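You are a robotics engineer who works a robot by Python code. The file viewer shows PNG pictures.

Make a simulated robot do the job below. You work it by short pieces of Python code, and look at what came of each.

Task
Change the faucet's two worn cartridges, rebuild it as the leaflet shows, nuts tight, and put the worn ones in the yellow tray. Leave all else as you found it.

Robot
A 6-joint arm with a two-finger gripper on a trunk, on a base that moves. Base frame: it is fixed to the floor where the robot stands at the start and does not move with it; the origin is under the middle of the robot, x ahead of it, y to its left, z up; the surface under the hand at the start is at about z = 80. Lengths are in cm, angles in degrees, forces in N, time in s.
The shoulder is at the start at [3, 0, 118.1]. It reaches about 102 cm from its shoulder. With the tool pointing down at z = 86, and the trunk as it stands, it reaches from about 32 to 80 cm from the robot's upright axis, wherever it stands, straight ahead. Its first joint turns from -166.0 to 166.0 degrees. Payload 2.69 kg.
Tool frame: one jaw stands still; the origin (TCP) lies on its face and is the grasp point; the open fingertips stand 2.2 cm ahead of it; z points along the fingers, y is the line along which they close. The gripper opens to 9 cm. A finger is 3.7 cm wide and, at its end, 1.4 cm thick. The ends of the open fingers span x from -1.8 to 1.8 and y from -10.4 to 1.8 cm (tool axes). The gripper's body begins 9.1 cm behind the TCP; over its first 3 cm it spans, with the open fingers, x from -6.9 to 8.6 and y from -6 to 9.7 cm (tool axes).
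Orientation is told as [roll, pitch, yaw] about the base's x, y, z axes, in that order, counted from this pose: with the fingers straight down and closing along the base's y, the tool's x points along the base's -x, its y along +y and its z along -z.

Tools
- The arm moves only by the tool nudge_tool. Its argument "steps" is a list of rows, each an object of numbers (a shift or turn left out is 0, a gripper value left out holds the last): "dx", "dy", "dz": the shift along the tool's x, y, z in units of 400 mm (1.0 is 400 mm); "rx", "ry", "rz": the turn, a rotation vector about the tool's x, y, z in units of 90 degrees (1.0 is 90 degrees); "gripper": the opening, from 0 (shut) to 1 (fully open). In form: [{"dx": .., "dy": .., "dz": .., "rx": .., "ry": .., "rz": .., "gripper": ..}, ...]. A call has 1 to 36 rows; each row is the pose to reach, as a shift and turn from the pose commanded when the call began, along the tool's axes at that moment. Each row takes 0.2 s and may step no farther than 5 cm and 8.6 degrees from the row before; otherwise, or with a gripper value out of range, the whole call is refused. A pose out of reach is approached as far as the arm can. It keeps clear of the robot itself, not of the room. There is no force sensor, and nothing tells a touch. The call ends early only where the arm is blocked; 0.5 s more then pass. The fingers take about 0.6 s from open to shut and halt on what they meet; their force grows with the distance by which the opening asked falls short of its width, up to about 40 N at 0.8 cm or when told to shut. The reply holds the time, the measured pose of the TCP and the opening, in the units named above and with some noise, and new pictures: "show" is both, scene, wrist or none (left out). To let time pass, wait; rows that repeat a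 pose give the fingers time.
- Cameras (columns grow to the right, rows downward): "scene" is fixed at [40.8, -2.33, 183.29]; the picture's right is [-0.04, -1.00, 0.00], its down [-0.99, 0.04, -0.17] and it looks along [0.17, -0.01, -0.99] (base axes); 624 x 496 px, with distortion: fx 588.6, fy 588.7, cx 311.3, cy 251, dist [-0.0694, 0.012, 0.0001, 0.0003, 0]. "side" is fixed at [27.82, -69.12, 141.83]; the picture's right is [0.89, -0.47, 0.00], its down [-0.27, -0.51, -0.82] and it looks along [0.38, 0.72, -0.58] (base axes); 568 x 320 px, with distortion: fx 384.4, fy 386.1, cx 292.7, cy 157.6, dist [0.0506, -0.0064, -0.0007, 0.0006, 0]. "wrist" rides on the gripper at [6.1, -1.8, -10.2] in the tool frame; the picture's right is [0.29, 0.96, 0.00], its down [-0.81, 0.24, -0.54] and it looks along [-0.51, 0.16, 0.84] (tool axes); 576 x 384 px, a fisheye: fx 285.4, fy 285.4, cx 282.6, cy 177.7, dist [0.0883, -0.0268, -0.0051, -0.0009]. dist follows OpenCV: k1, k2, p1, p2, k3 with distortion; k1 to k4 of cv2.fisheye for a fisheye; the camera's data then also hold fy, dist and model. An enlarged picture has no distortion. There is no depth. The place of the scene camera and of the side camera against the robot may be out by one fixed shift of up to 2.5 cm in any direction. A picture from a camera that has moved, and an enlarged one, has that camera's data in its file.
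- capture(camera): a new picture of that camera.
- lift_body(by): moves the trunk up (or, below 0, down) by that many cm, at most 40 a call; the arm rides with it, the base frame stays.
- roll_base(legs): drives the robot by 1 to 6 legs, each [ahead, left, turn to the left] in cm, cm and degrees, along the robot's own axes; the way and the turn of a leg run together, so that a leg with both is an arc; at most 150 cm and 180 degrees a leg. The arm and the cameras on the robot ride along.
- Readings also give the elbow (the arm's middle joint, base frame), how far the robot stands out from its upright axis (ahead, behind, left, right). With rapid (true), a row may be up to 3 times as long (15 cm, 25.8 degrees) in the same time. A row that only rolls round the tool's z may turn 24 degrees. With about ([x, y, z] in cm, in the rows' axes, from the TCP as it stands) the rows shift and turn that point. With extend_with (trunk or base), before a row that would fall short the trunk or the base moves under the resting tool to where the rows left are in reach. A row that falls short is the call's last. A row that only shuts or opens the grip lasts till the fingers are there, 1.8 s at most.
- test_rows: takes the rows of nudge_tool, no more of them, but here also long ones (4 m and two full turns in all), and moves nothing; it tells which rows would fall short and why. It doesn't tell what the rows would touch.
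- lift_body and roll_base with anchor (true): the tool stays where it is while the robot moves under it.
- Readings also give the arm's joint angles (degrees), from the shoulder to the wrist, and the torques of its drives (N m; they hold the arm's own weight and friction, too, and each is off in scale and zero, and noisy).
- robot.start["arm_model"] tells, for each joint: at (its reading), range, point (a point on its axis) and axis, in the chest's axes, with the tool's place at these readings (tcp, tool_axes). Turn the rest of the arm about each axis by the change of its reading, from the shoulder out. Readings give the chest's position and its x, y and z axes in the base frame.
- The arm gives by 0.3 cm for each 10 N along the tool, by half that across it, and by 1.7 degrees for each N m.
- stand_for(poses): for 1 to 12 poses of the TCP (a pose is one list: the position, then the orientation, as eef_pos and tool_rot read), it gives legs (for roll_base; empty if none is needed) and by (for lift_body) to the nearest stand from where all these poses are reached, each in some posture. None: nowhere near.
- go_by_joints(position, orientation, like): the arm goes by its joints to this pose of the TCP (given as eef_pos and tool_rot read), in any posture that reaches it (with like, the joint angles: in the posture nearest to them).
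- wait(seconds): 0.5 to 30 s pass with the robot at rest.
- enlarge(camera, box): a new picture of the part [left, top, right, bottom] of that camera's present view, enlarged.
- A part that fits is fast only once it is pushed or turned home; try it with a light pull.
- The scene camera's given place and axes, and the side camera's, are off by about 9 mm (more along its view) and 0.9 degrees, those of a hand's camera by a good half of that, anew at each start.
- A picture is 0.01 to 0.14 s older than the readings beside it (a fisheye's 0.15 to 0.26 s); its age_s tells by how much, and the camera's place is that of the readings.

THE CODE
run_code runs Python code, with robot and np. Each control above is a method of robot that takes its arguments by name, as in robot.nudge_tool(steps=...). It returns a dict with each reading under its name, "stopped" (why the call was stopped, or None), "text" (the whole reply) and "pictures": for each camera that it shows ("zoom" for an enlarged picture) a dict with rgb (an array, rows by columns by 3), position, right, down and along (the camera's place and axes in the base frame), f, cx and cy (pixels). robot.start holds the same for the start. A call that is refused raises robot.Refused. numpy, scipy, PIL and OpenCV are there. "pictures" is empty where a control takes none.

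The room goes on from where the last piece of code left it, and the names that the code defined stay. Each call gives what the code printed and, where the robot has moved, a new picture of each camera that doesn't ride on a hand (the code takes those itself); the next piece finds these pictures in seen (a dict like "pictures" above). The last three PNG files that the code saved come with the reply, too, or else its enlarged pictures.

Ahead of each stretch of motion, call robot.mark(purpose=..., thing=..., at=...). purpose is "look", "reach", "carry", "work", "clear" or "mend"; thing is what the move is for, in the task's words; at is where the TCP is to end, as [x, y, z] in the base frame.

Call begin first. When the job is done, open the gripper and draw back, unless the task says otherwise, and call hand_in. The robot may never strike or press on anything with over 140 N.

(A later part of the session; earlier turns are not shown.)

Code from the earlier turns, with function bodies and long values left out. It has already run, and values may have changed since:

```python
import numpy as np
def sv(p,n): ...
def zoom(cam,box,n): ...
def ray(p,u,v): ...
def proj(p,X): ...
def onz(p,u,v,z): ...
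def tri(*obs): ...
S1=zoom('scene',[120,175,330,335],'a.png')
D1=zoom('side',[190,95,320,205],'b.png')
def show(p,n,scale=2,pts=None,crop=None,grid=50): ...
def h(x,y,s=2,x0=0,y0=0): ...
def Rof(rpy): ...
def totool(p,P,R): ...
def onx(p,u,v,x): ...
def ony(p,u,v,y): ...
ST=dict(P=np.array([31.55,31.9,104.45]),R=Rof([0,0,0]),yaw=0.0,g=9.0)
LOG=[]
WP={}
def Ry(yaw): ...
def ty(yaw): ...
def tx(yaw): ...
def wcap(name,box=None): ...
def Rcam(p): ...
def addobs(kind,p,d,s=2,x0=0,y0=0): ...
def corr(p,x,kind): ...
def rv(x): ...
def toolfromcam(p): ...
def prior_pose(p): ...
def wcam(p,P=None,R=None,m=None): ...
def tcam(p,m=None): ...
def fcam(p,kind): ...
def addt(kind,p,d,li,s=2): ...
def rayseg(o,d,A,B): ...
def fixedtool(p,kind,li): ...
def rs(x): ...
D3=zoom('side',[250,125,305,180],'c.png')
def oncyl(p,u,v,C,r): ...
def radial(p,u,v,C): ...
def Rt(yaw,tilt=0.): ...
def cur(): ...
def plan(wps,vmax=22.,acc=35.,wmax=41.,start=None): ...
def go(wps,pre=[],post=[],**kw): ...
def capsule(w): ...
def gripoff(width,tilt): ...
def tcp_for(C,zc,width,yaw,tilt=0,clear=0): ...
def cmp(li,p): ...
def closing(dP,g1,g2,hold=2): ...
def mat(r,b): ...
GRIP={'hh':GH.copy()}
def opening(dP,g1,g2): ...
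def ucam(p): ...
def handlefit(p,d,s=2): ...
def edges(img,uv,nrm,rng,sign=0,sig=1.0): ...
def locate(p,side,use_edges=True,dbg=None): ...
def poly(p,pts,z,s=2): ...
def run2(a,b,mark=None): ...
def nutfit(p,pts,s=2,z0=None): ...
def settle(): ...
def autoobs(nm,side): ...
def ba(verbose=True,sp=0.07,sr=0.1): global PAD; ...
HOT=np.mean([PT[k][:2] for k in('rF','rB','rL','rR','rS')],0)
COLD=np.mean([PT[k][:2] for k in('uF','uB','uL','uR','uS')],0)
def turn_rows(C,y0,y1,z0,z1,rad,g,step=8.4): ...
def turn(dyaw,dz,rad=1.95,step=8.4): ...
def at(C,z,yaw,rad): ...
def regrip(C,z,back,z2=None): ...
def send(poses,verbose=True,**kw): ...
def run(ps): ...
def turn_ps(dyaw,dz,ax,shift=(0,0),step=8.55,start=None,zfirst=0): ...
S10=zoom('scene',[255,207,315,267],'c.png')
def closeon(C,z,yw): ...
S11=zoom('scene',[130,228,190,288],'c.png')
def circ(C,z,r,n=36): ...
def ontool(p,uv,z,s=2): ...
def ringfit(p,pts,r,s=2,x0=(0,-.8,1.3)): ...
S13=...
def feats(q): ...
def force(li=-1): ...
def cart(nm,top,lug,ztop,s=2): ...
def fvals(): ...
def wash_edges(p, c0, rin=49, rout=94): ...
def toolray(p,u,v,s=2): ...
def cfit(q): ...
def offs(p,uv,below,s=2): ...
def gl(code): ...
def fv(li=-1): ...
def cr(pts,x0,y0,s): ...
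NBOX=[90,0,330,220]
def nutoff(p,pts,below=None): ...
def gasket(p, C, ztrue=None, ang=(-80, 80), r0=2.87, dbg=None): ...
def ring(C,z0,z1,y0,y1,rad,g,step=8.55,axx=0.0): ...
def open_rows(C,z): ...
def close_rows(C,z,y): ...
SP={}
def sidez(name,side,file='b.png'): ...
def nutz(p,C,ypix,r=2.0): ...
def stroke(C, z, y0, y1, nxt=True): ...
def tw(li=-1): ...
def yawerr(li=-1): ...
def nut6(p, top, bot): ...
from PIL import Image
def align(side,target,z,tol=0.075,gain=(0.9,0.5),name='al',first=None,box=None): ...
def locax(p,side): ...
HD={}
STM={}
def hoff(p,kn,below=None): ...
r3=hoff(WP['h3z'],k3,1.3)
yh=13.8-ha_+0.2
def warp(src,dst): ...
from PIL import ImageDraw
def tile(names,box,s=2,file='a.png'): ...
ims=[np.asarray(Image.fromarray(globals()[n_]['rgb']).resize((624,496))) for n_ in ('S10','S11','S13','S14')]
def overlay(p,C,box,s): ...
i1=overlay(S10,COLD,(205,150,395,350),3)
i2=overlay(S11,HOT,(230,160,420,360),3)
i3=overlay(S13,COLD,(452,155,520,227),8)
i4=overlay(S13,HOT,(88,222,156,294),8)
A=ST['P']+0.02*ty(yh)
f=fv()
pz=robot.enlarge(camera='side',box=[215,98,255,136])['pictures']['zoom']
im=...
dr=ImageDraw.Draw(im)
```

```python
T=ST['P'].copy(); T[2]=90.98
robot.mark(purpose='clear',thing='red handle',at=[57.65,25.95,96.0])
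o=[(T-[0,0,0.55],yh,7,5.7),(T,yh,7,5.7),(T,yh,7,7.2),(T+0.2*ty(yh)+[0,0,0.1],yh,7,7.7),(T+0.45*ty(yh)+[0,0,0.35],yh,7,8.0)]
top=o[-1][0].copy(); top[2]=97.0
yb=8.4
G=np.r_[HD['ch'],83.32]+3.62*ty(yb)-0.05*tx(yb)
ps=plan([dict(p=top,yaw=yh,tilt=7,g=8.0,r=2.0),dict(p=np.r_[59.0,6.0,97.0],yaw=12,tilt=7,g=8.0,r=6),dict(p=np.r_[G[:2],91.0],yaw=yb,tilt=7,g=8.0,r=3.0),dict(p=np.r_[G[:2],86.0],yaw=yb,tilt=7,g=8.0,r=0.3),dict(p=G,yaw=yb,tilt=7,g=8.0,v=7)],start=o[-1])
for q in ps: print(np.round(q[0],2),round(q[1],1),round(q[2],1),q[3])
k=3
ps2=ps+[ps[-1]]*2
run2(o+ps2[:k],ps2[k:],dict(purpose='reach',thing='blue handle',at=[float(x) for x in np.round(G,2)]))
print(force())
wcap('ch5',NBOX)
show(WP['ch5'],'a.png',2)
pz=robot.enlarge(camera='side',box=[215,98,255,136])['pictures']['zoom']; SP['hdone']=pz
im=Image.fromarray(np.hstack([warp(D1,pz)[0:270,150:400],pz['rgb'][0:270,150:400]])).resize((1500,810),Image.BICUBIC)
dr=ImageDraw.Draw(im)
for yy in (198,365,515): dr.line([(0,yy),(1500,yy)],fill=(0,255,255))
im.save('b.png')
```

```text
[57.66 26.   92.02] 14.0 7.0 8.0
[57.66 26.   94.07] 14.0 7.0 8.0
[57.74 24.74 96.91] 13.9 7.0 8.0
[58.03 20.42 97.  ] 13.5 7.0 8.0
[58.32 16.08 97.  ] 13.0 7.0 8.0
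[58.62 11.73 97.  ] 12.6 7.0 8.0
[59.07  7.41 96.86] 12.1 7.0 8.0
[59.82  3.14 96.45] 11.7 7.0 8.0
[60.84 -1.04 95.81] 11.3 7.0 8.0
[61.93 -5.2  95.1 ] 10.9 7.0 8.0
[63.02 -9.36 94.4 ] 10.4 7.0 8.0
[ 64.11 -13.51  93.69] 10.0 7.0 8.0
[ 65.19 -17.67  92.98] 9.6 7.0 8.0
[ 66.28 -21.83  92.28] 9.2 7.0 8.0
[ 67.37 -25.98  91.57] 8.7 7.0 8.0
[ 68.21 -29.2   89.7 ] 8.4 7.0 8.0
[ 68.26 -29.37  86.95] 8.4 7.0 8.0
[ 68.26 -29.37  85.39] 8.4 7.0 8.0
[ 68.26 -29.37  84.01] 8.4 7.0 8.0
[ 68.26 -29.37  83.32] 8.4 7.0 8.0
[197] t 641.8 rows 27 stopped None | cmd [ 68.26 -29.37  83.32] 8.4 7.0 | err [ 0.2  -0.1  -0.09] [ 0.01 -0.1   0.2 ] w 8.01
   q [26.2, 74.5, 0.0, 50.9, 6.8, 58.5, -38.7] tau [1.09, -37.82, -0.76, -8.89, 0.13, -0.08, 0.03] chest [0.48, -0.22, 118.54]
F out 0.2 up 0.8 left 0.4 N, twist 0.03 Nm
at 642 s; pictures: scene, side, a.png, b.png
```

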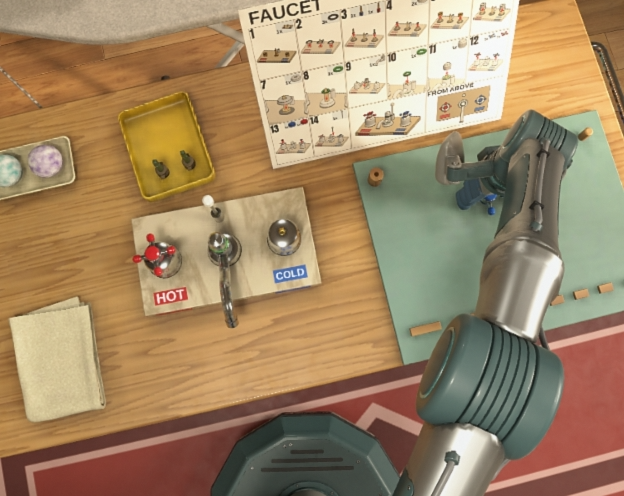

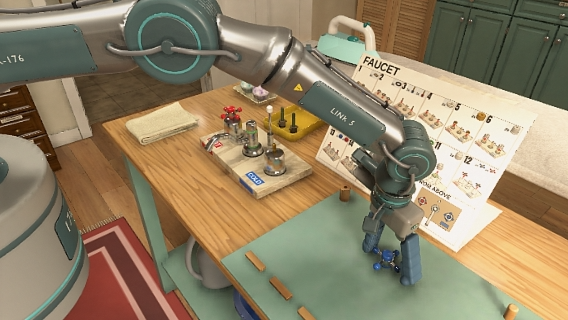

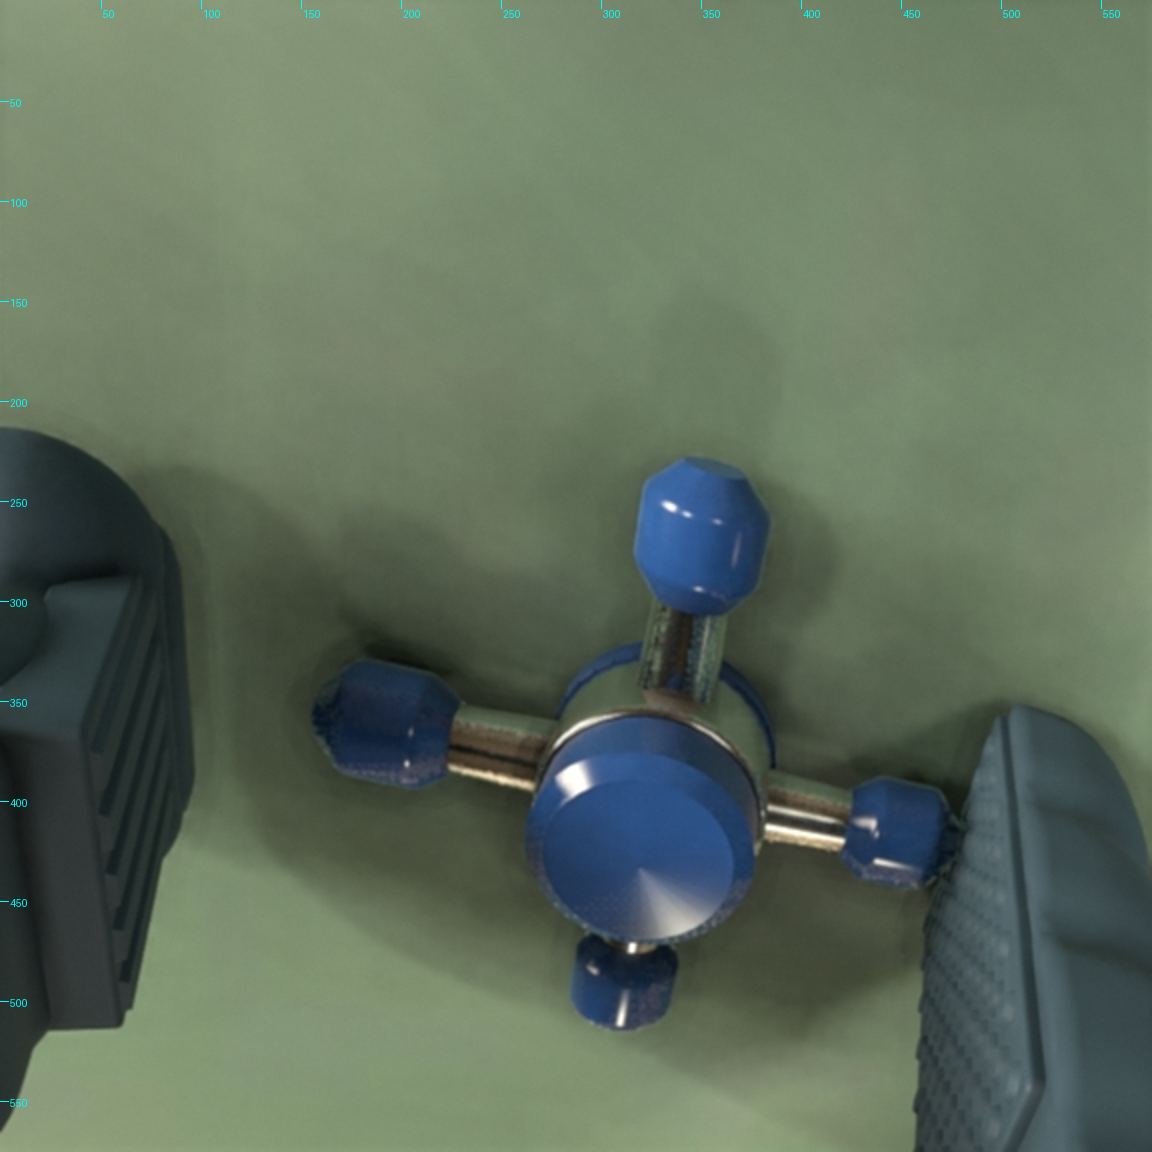

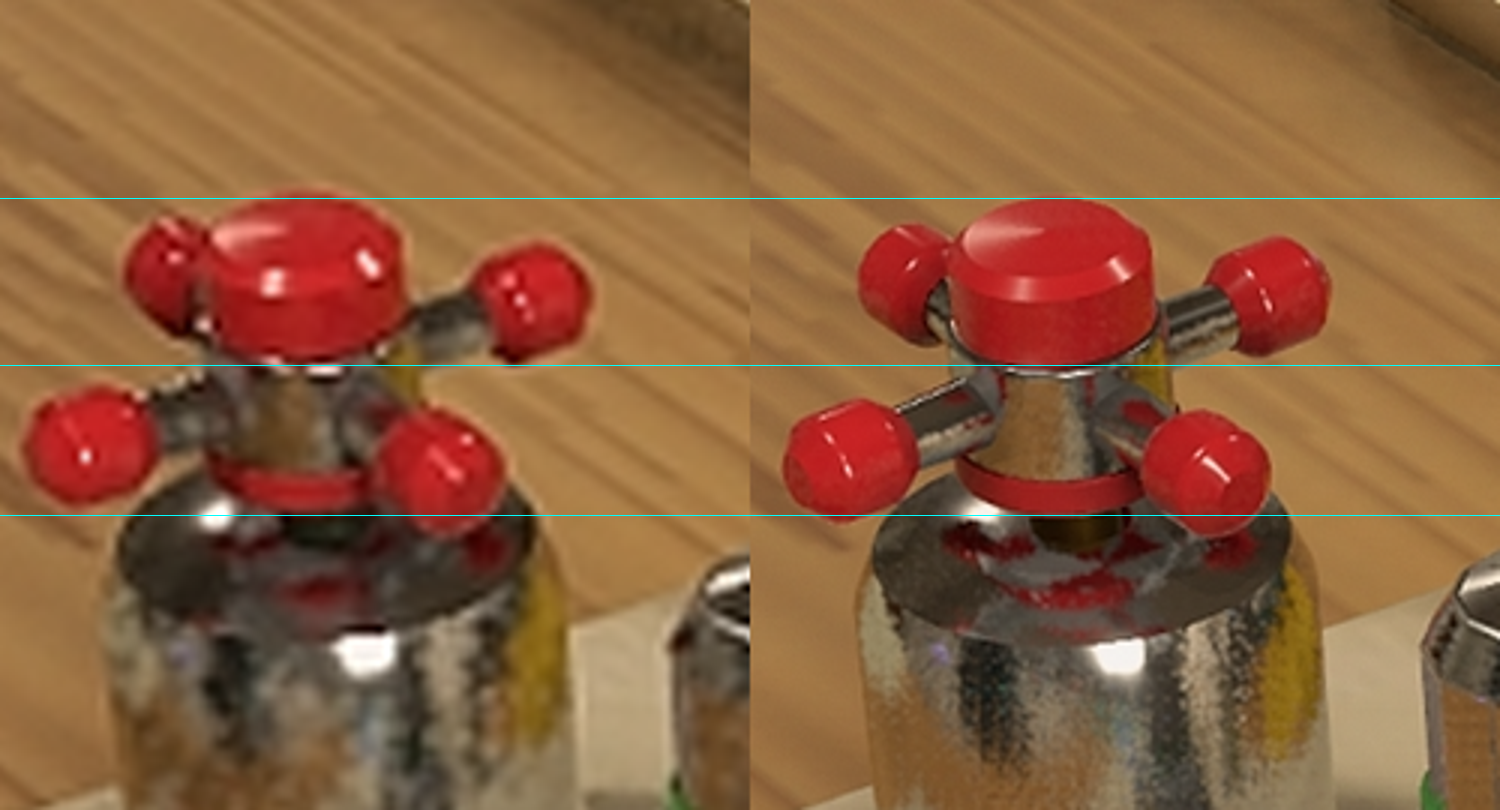

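```python
kb=[(702,537),(898,832),(624,981),(386,722)]
hoff(WP['ch5'],kb); rb=hoff(WP['ch5'],kb,1.25)
d=rb[0]-r3[0]
dP=d[0]*0.4*tx(yb)+(d[1]+0.04)*ty(yb)+np.array([0,0,0.0]); print(dP)
run(closing(dP,7.0,5.7))
GRIP['ch_b']=ST['P'].copy()
print(force())
wcap('ch6',NBOX)
show(WP['ch6'],'a.png',2)
```

```text
handle [ 0.13 -3.26] below 1.27 yaw vs hand -0.0 [2.72 2.73 2.78 2.75]
handle [ 0.14 -3.26] below 1.25 yaw vs hand -0.0 [2.72 2.72 2.78 2.75]
[-0.04 -0.09  0.  ]
[198] t 643.6 rows 5 stopped None | cmd [ 68.22 -29.47  83.32] 8.4 7.0 | err [ 0.1  -0.06 -0.09] [ 0.11 -0.08 -0.1 ] w 6.59
   q [26.3, 74.5, 0.0, 50.9, 6.8, 58.6, -38.4] tau [0.23, -37.11, -1.01, -8.65, 0.35, 0.06, 0.04] chest [0.47, -0.24, 118.54]
F out 0.7 up 1.3 left -0.8 N, twist 0.04 Nm
at 644 s; pictures: scene, side, a.png
```

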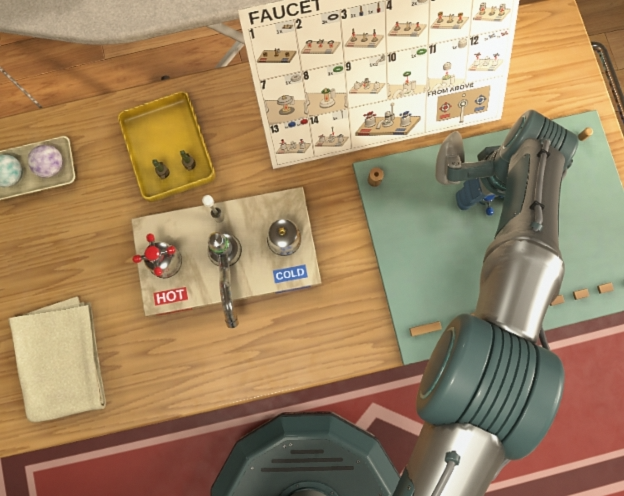

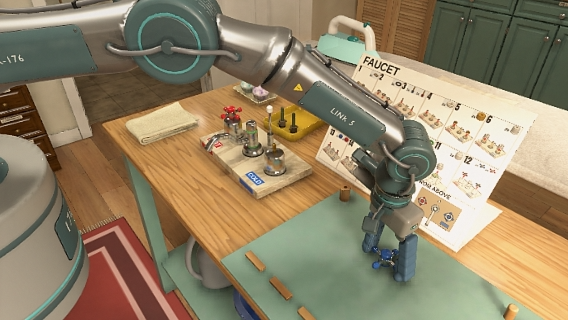

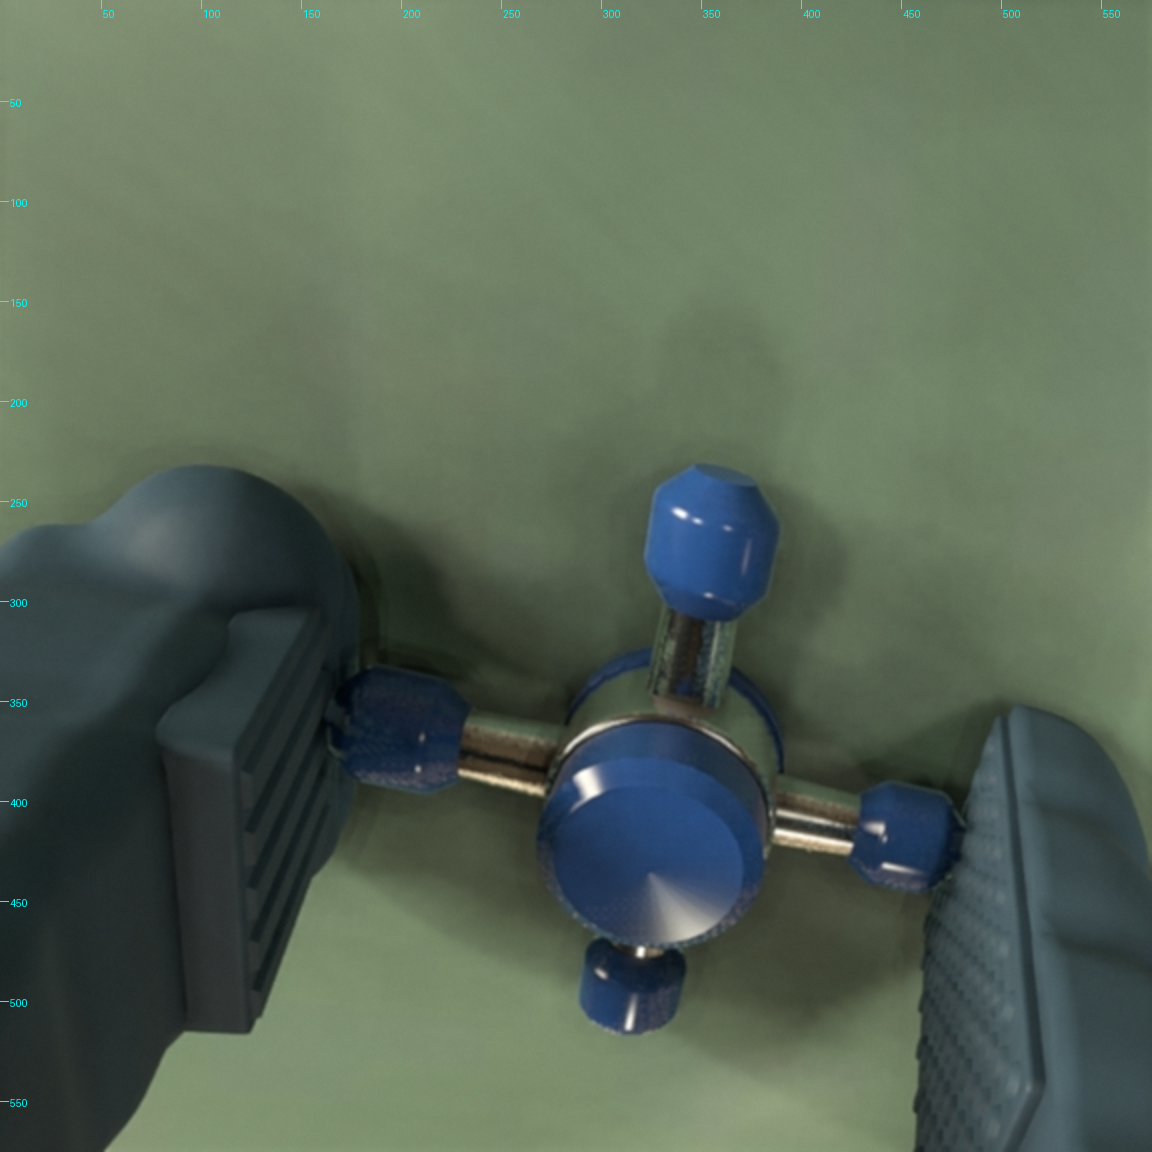

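```python
kb=[(712,543),(907,837),(633,986),(399,728)]
hc_,hb_,ha_=hoff(WP['ch6'],kb,1.25)
yb=9.3
H=np.r_[STM['cold'][0],92.98]-(hc_[0]-0.03)*tx(yb)-hc_[1]*ty(yb)+[0.0,0.03,0]
print(H)
P=ST['P'].copy()
robot.mark(purpose='carry',thing='blue handle',at=[float(H[0]),float(H[1]),91.05])
go([dict(p=np.r_[P[:2],91.0],yaw=ST['yaw'],tilt=7,g=5.7,r=3.5),dict(p=np.r_[H[:2],96.0],yaw=yb,tilt=7,g=5.7,r=2.0),dict(p=H,yaw=yb,tilt=7,g=5.7,v=8)],post=[(H,yb,7,5.7)]*3)
print(force())
wcap('ch7',NBOX)
av=locax(WP['ch7'],'cold')
show(WP['ch7'],'a.png',2)
pz=robot.enlarge(camera='side',box=[255,125,295,163])['pictures']['zoom']; show(pz,'b.png',3,crop=[150,0,400,270])
```

```text
handle [ 0.1  -3.15] below 1.25 yaw vs hand 0.0 [2.73 2.73 2.79 2.74]
[61.43  5.46 92.98]
[199] t 647.9 rows 18 stopped None | cmd [61.43  5.46 92.98] 9.3 7 | err [ 0.12 -0.06 -0.21] [ 0.11 -0.08  0.1 ] w 6.59
   q [-2.5, 46.7, 0.0, 94.8, 11.1, 39.6, -15.5] tau [1.12, -30.31, -1.11, -7.51, 0.25, -0.14, -0.07] chest [0.43, -0.0, 118.56]
F out -0.1 up -0.0 left 0.5 N, twist -0.07 Nm
locate[199] n=87 med=0.11 true-cmd [ 0.09  0.04 -0.11] [ 0.09 -0.04  0.07] axis in tool [ 0.18 -3.2 ] z 92.87
at 648 s; pictures: scene, side, a.png, b.png
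```

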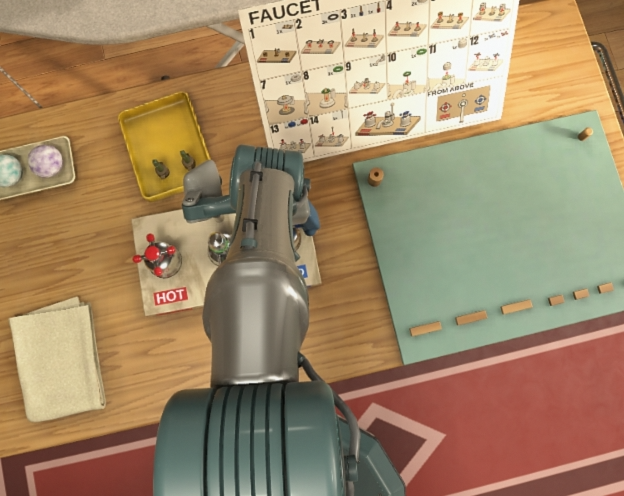

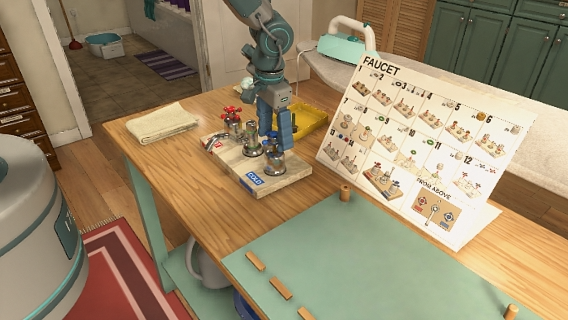

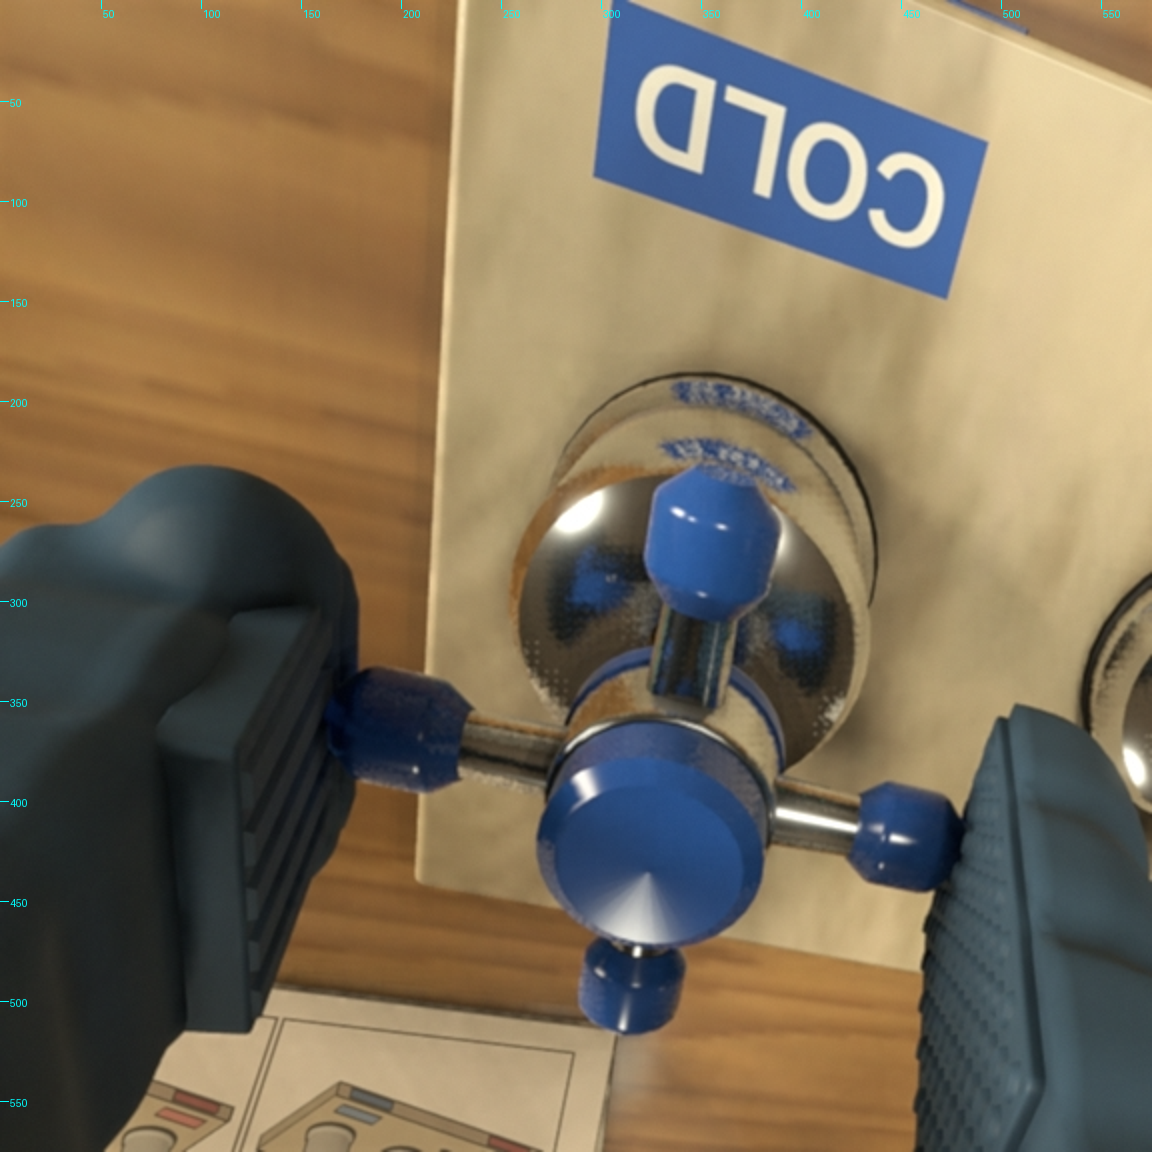

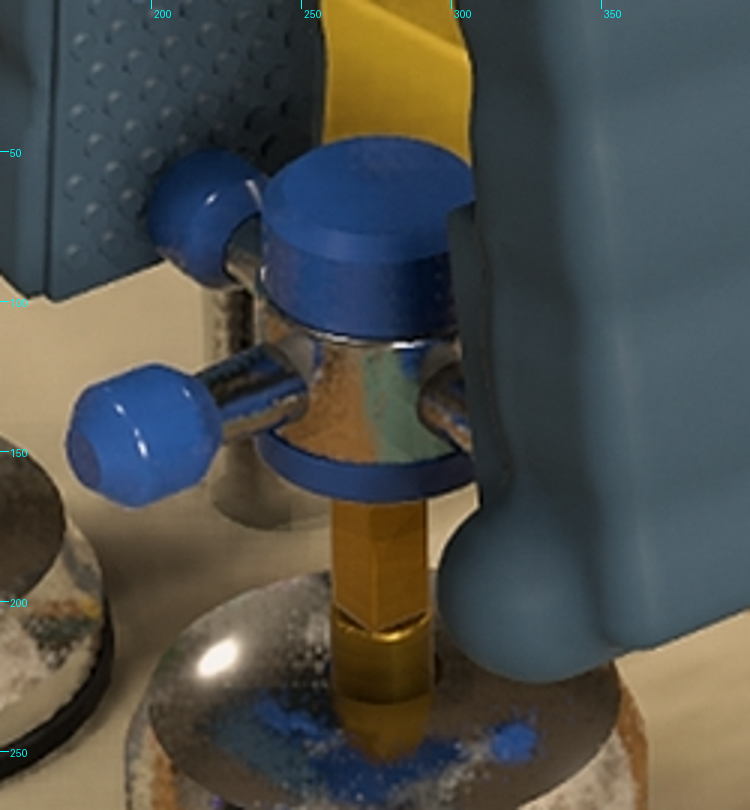

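```python
A=ST['P']+0.09*tx(yb)
run([(np.r_[A[:2],z],yb,7,5.7) for z in (92.92,92.8,92.62,92.42,92.25,92.1)])
print(force()); f=fv()
if f[1]<2.5:
    robot.mark(purpose='work',thing='blue handle',at=[float(A[0]),float(A[1]),90.1])
    run([(np.r_[A[:2],z],yb,7,5.7) for z in (91.8,91.5,91.3)])
    print(force()); f=fv()
    if f[1]<4:
        run([(np.r_[A[:2],z],yb,7,5.7) for z in (91.0,90.65,90.3,90.1,90.1,90.1)])
        print(force())
wcap('ch8',NBOX)
locate(WP['ch8'],'cold')
pz=robot.enlarge(camera='side',box=[255,125,295,163])['pictures']['zoom']; SP['cpress']=pz
im=Image.fromarray(np.hstack([warp(D3,pz)[30:300,150:400],pz['rgb'][30:300,150:400]])).resize((1500,810),Image.BICUBIC)
dr=ImageDraw.Draw(im)
for yy in (200,400,560): dr.line([(0,yy),(1500,yy)],fill=(0,255,255))
im.save('b.png')
```

```text
[200] t 649.4 rows 6 stopped None | cmd [61.34  5.44 92.1 ] 9.3 7 | err [0.09 0.02 0.27] [-0.07 -0.21  0.2 ] w 6.59
   q [-2.5, 47.0, 0.0, 95.2, 11.0, 38.8, -15.6] tau [1.8, -26.36, -0.88, -5.01, -0.54, 0.03, 0.03] chest [0.38, 0.1, 118.56]
F out 0.7 up 6.8 left 1.6 N, twist 0.03 Nm
locate[200] n=88 med=0.13 true-cmd [ 0.01 -0.06  0.21] [-0.08 -0.27  0.14] axis in tool [ 0.   -3.11] z 92.31
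at 649 s; pictures: scene, side, b.png
```

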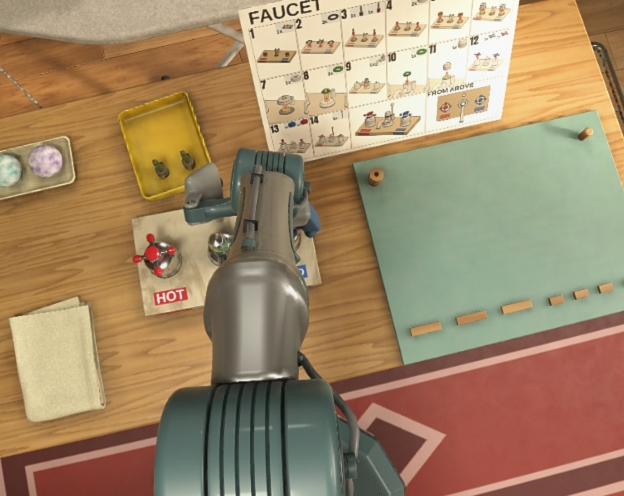

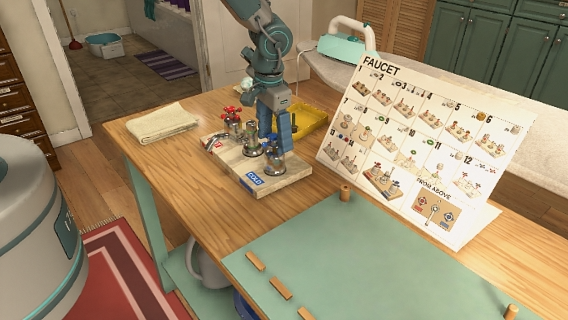

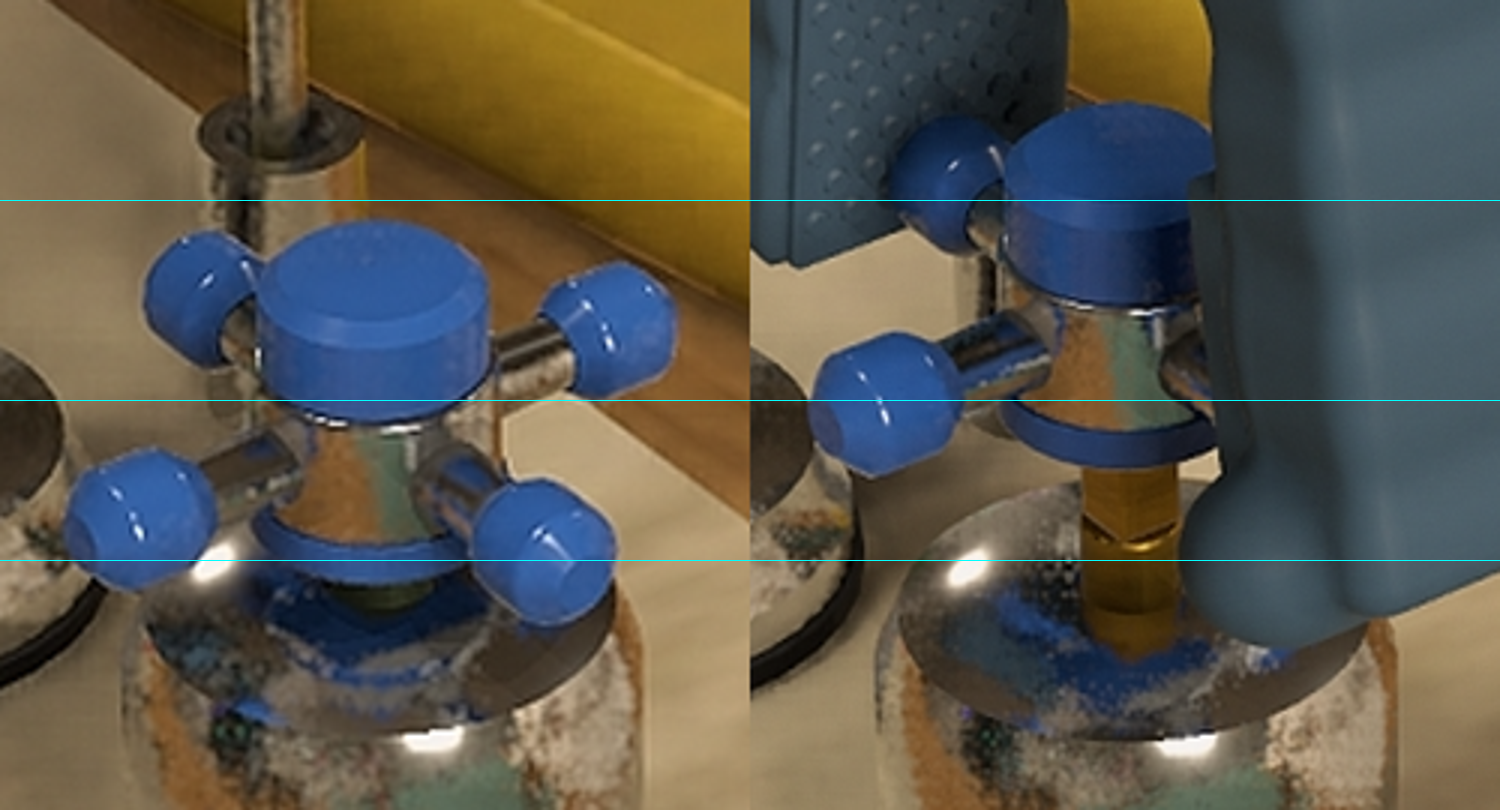

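```python
A=ST['P']-0.05*tx(yb)+0.07*ty(yb)
run([(np.r_[A[:2],z],yb,7,5.7) for z in (92.28,92.25,92.1,91.95)])
print(force()); f=fv()
if f[1]<2.5:
    robot.mark(purpose='work',thing='blue handle',at=[float(A[0]),float(A[1]),90.1])
    run([(np.r_[A[:2],z],yb,7,5.7) for z in (91.65,91.3,91.0,90.65,90.3,90.1,90.1,90.1)])
    print(force())
wcap('ch9',NBOX)
locate(WP['ch9'],'cold')
pz=robot.enlarge(camera='side',box=[255,125,295,163])['pictures']['zoom']; SP['cpress']=pz
im=Image.fromarray(np.hstack([warp(D3,pz)[30:300,150:400],pz['rgb'][30:300,150:400]])).resize((1500,810),Image.BICUBIC)
dr=ImageDraw.Draw(im)
for yy in (220,425,583): dr.line([(0,yy),(1500,yy)],fill=(0,255,255))
im.save('b.png')
```

```text
[201] t 650.4 rows 4 stopped None | cmd [61.38  5.52 91.95] 9.3 7 | err [ 0.04 -0.16 -0.14] [ 0.02 -0.1   0.1 ] w 6.59
   q [-2.5, 47.5, 0.0, 95.0, 11.3, 38.6, -15.9] tau [0.83, -30.67, -0.94, -7.91, 0.15, -0.02, 0.08] chest [0.55, -0.08, 118.57]
F out 0.1 up -1.3 left 0.0 N, twist 0.08 Nm
[202] t 652.1 rows 8 stopped None | cmd [61.38  5.52 90.1 ] 9.3 7 | err [-0.1  -0.07  0.7 ] [-0.82 -0.54 -0.  ] w 6.59
   q [-2.8, 48.8, 0.0, 94.6, 10.1, 37.3, -14.6] tau [2.83, -15.65, -1.13, -3.24, -0.74, -0.72, 0.01] chest [0.18, -0.01, 118.72]
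F out -3.1 up 25.5 left 3.3 N, twist 0.01 Nm
locate[202] n=87 med=0.16 true-cmd [ 0.01 -0.07  0.78] [-0.85 -0.51  0.03] axis in tool [ 0.04 -3.17] z 90.88
at 652 s; pictures: scene, side, b.png
```

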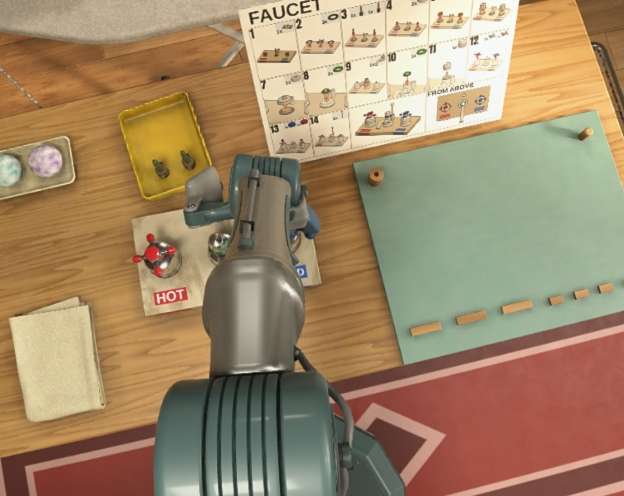

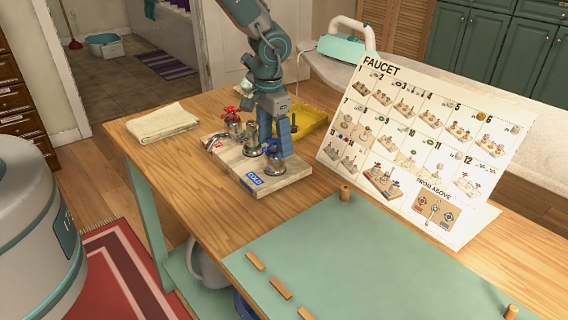

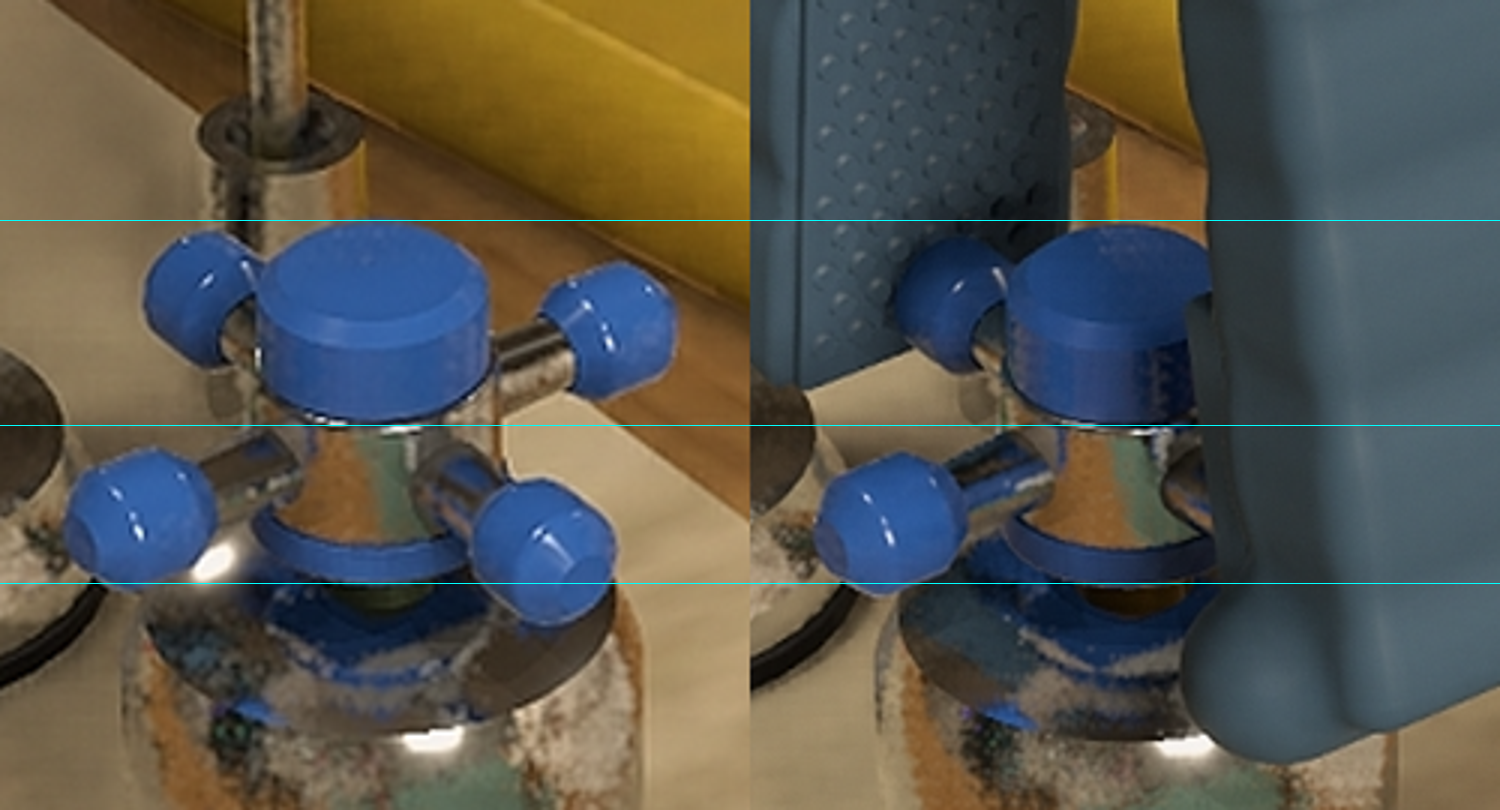

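```python
print(ST)
print(yb)
T=ST['P'].copy(); T[2]=90.98
o=[(T-[0,0,0.55],yb,7,5.7),(T,yb,7,5.7),(T,yb,7,7.2),(T+0.2*ty(yb)+[0,0,0.1],yb,7,7.7),(T+0.45*ty(yb)+[0,0,0.35],yb,7,8.0)]
top=o[-1][0].copy(); top[2]=97.0
ps=plan([dict(p=top,yaw=yb,tilt=7,g=8.0,r=2.0), dict(p=np.array([45,-12,105.]),yaw=yb,tilt=0,g=8.0)],start=o[-1])
for q in o+ps: print(np.round(q[0],2),q[1:])
```

```text
{'P': array([61.38,  5.52, 90.1 ]), 'R': array([[-0.99, -0.16, -0.02],
       [-0.16,  0.98,  0.12],
       [ 0.  ,  0.12, -0.99]]), 'yaw': 9.3, 'g': 5.7, 'tilt': 7.0}
9.3
[61.38  5.52 90.43] (9.3, 7, 5.7)
[61.38  5.52 90.98] (9.3, 7, 5.7)
[61.38  5.52 90.98] (9.3, 7, 7.2)
[61.35  5.72 91.08] (9.3, 7, 7.7)
[61.31  5.96 91.33] (9.3, 7, 8.0)
[61.31  5.96 91.92] (9.3, 7.0, 8.0)
[61.31  5.96 93.7 ] (9.3, 7.0, 8.0)
[61.02  5.65 96.59] (9.3, 6.877020405515562, 8.0)
[58.68  3.07 98.29] (9.3, 5.873694938907445, 8.0)
[56.1   0.23 99.56] (9.3, 4.76392206149717, 8.0)
[ 53.51  -2.62 100.82] (9.3, 3.654149184086843, 8.0)
[ 50.93  -5.47 102.09] (9.3, 2.544376306676506, 8.0)
[ 48.41  -8.25 103.33] (9.3, 1.4625387164727035, 8.0)
[ 46.51 -10.33 104.26] (9.3, 0.6500195381667299, 8.0)
[ 45.38 -11.58 104.81] (9.3, 0.1625150976599865, 8.0)
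[ 45. -12. 105.] (9.3, 0.0, 8.0)
at 652 s; pictures: none, as the robot has not moved
```

```python
p=robot.capture(camera='scene')['pictures']['scene']
show(p,'a.png',2)
z=zoom('scene',[120,30,400,200],'b.png')
print(force())
```

```text
F out -3.1 up 25.5 left 3.3 N, twist 0.01 Nm
at 652 s; pictures: a.png, b.png
```

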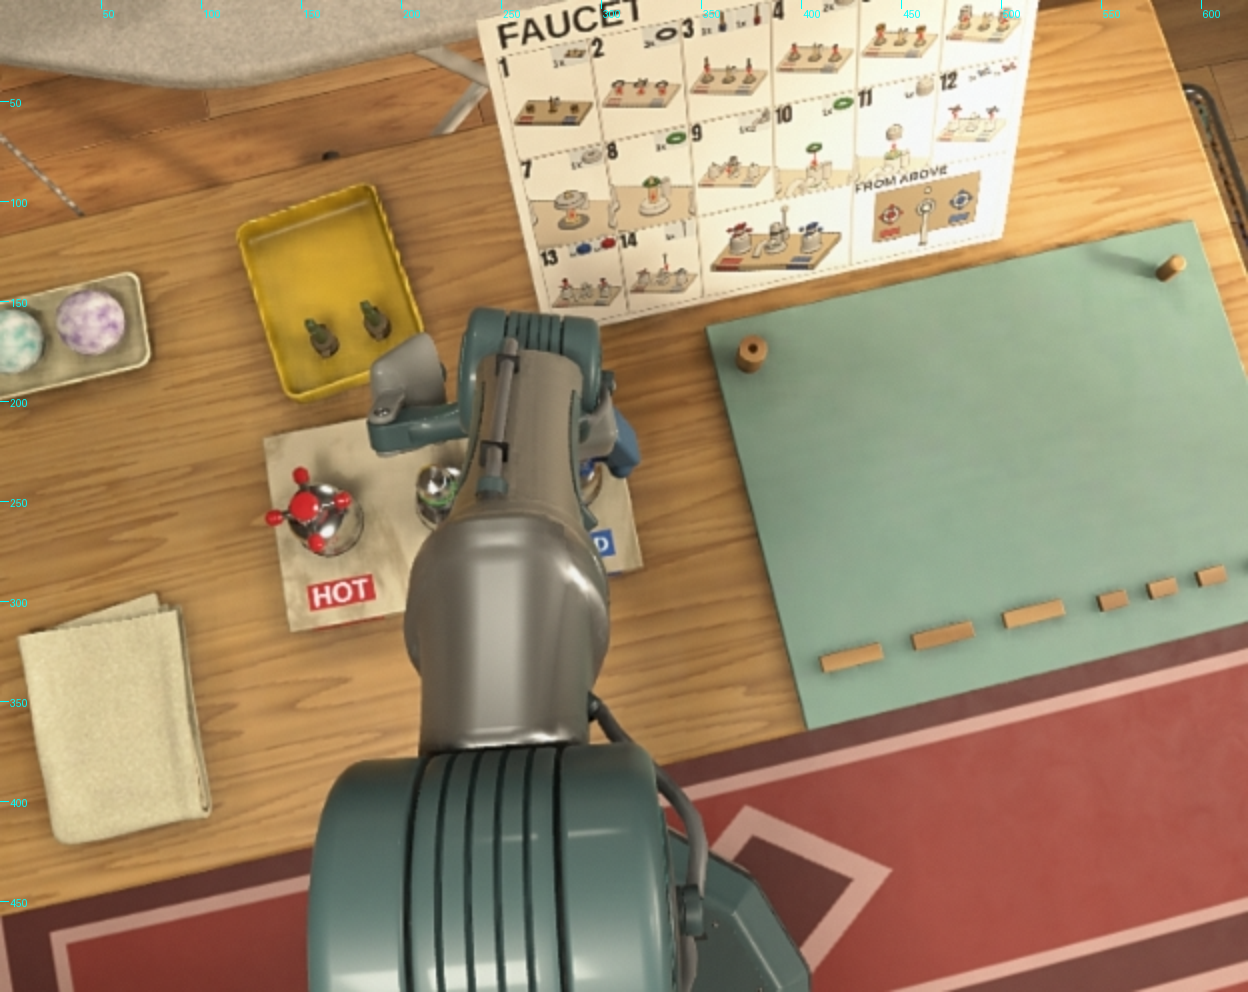

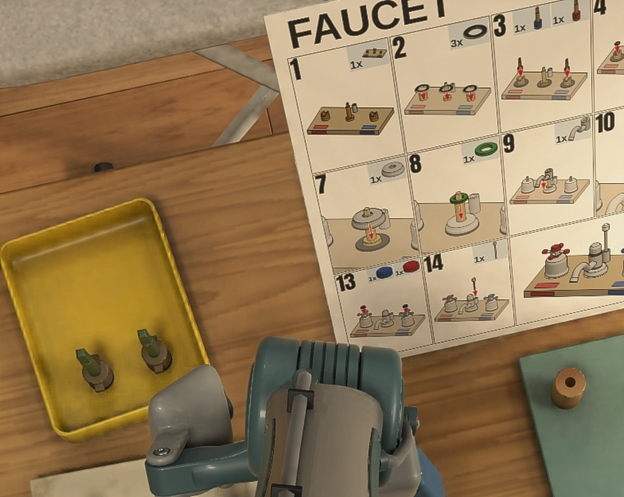

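```python
robot.mark(purpose='clear',thing='blue handle',at=[45,-12,105])
r=run(o+ps)
print(r['stopped'], r['eef_pos'], r['tool_rot'], force())
z1=zoom('scene',[120,175,330,335],'a.png')
s=robot.capture(camera='side')['pictures']['side']
show(s,'b.png',2)
```

```text
[203] t 656.7 rows 16 stopped None | cmd [ 45. -12. 105.] 9.3 0.0 | err [ 0.24 -0.36  0.17] [-0.02  0.1   0.1 ] w 7.93
   q [16.3, 19.1, 0.0, 122.0, -0.1, 38.8, -25.6] tau [0.48, -20.5, -1.05, -7.42, 0.04, -0.03, 0.04] chest [0.24, 0.02, 118.59]
None [45.24, -12.36, 105.17] [0.0, 0.1, 9.4] F out 0.5 up -1.1 left -0.7 N, twist 0.04 Nm
at 657 s; pictures: scene, side, a.png, b.png
```

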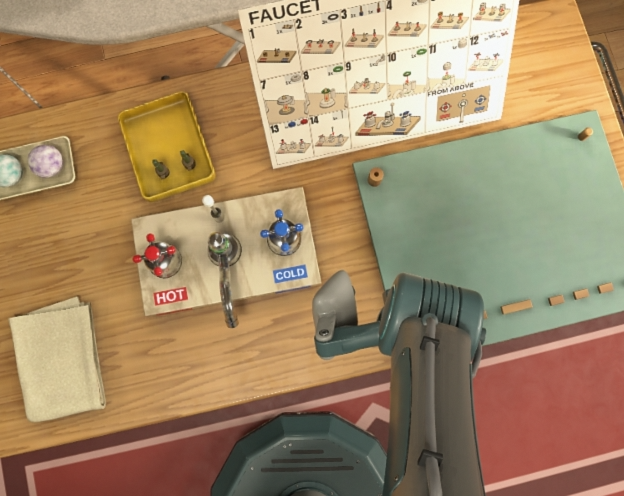

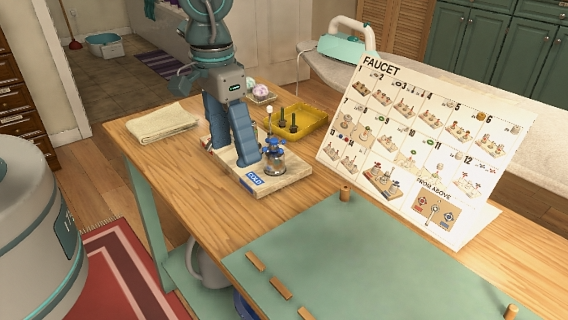

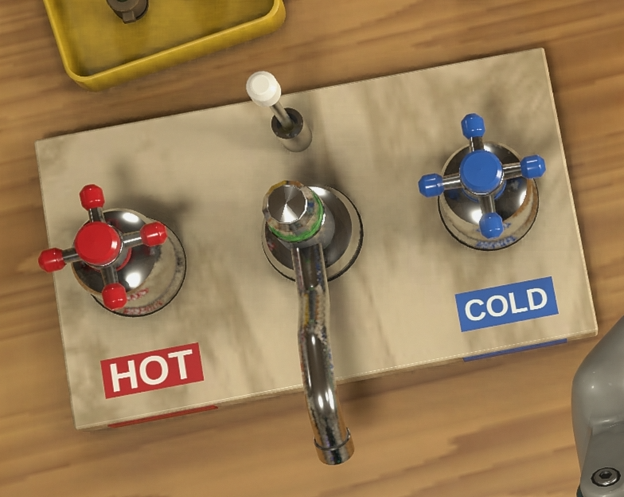

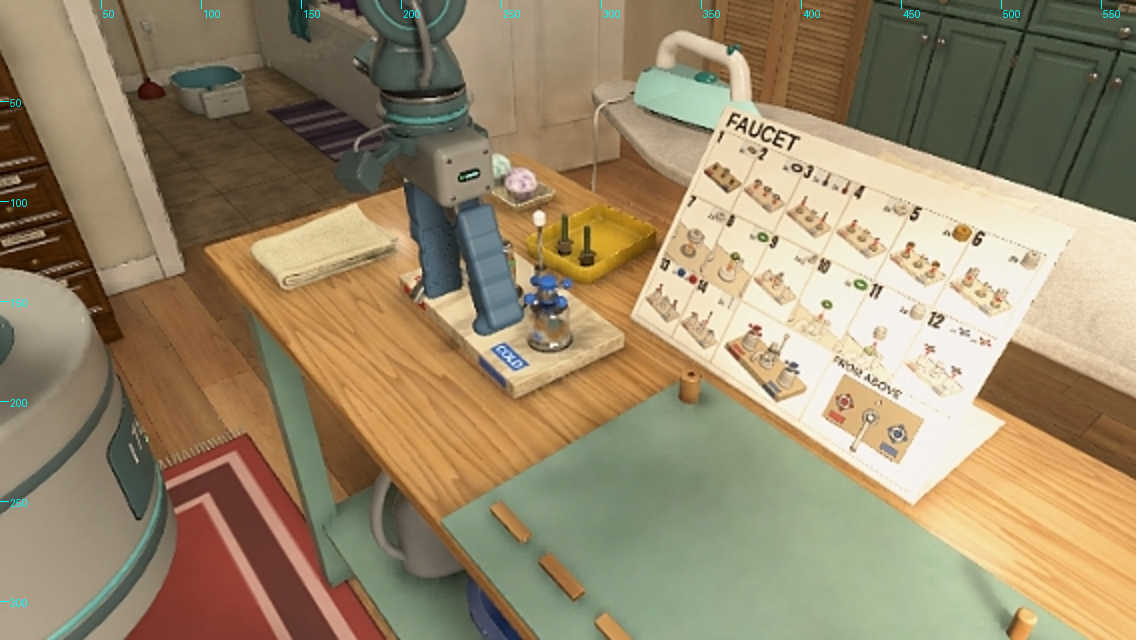

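```python
from PIL import Image
for n in ('S1','D1','D3'):
    v=globals()[n]; print(n, type(v), v['rgb'].shape, v['f'], v['cx'], v['cy'], np.round(v['along'],3))
w=warp(z1,S1)
w=w['rgb'] if isinstance(w,dict) else w
Image.fromarray(np.hstack([S1['rgb'],w]).astype(np.uint8)).save('a.png')
zs=robot.enlarge(camera='side',box=[225,95,330,200])['pictures']['zoom']
w=warp(zs,D3); w=w['rgb'] if isinstance(w,dict) else w
w1=warp(zs,D1); w1=w1['rgb'] if isinstance(w1,dict) else w1
Image.fromarray(np.hstack([D1['rgb'],w1]).astype(np.uint8)).save('b.png')
st=robot.start['pictures']['scene']['rgb']; now=robot.capture(camera='scene')['pictures']['scene']['rgb']
Image.fromarray(np.hstack([st,now]).astype(np.uint8)).save('c.png')
```

```text
S1 <class 'dict'> (497, 624, 3) 1734.9 568.8 236.4 [ 0.17 -0.01 -0.99]
D1 <class 'dict'> (319, 568, 3) 1121.7 393.5 181.5 [ 0.38  0.72 -0.58]
D3 <class 'dict'> (319, 568, 3) 2241.8 372.6 189.1 [ 0.38  0.72 -0.58]
at 657 s; pictures: a.png, b.png, c.png
```

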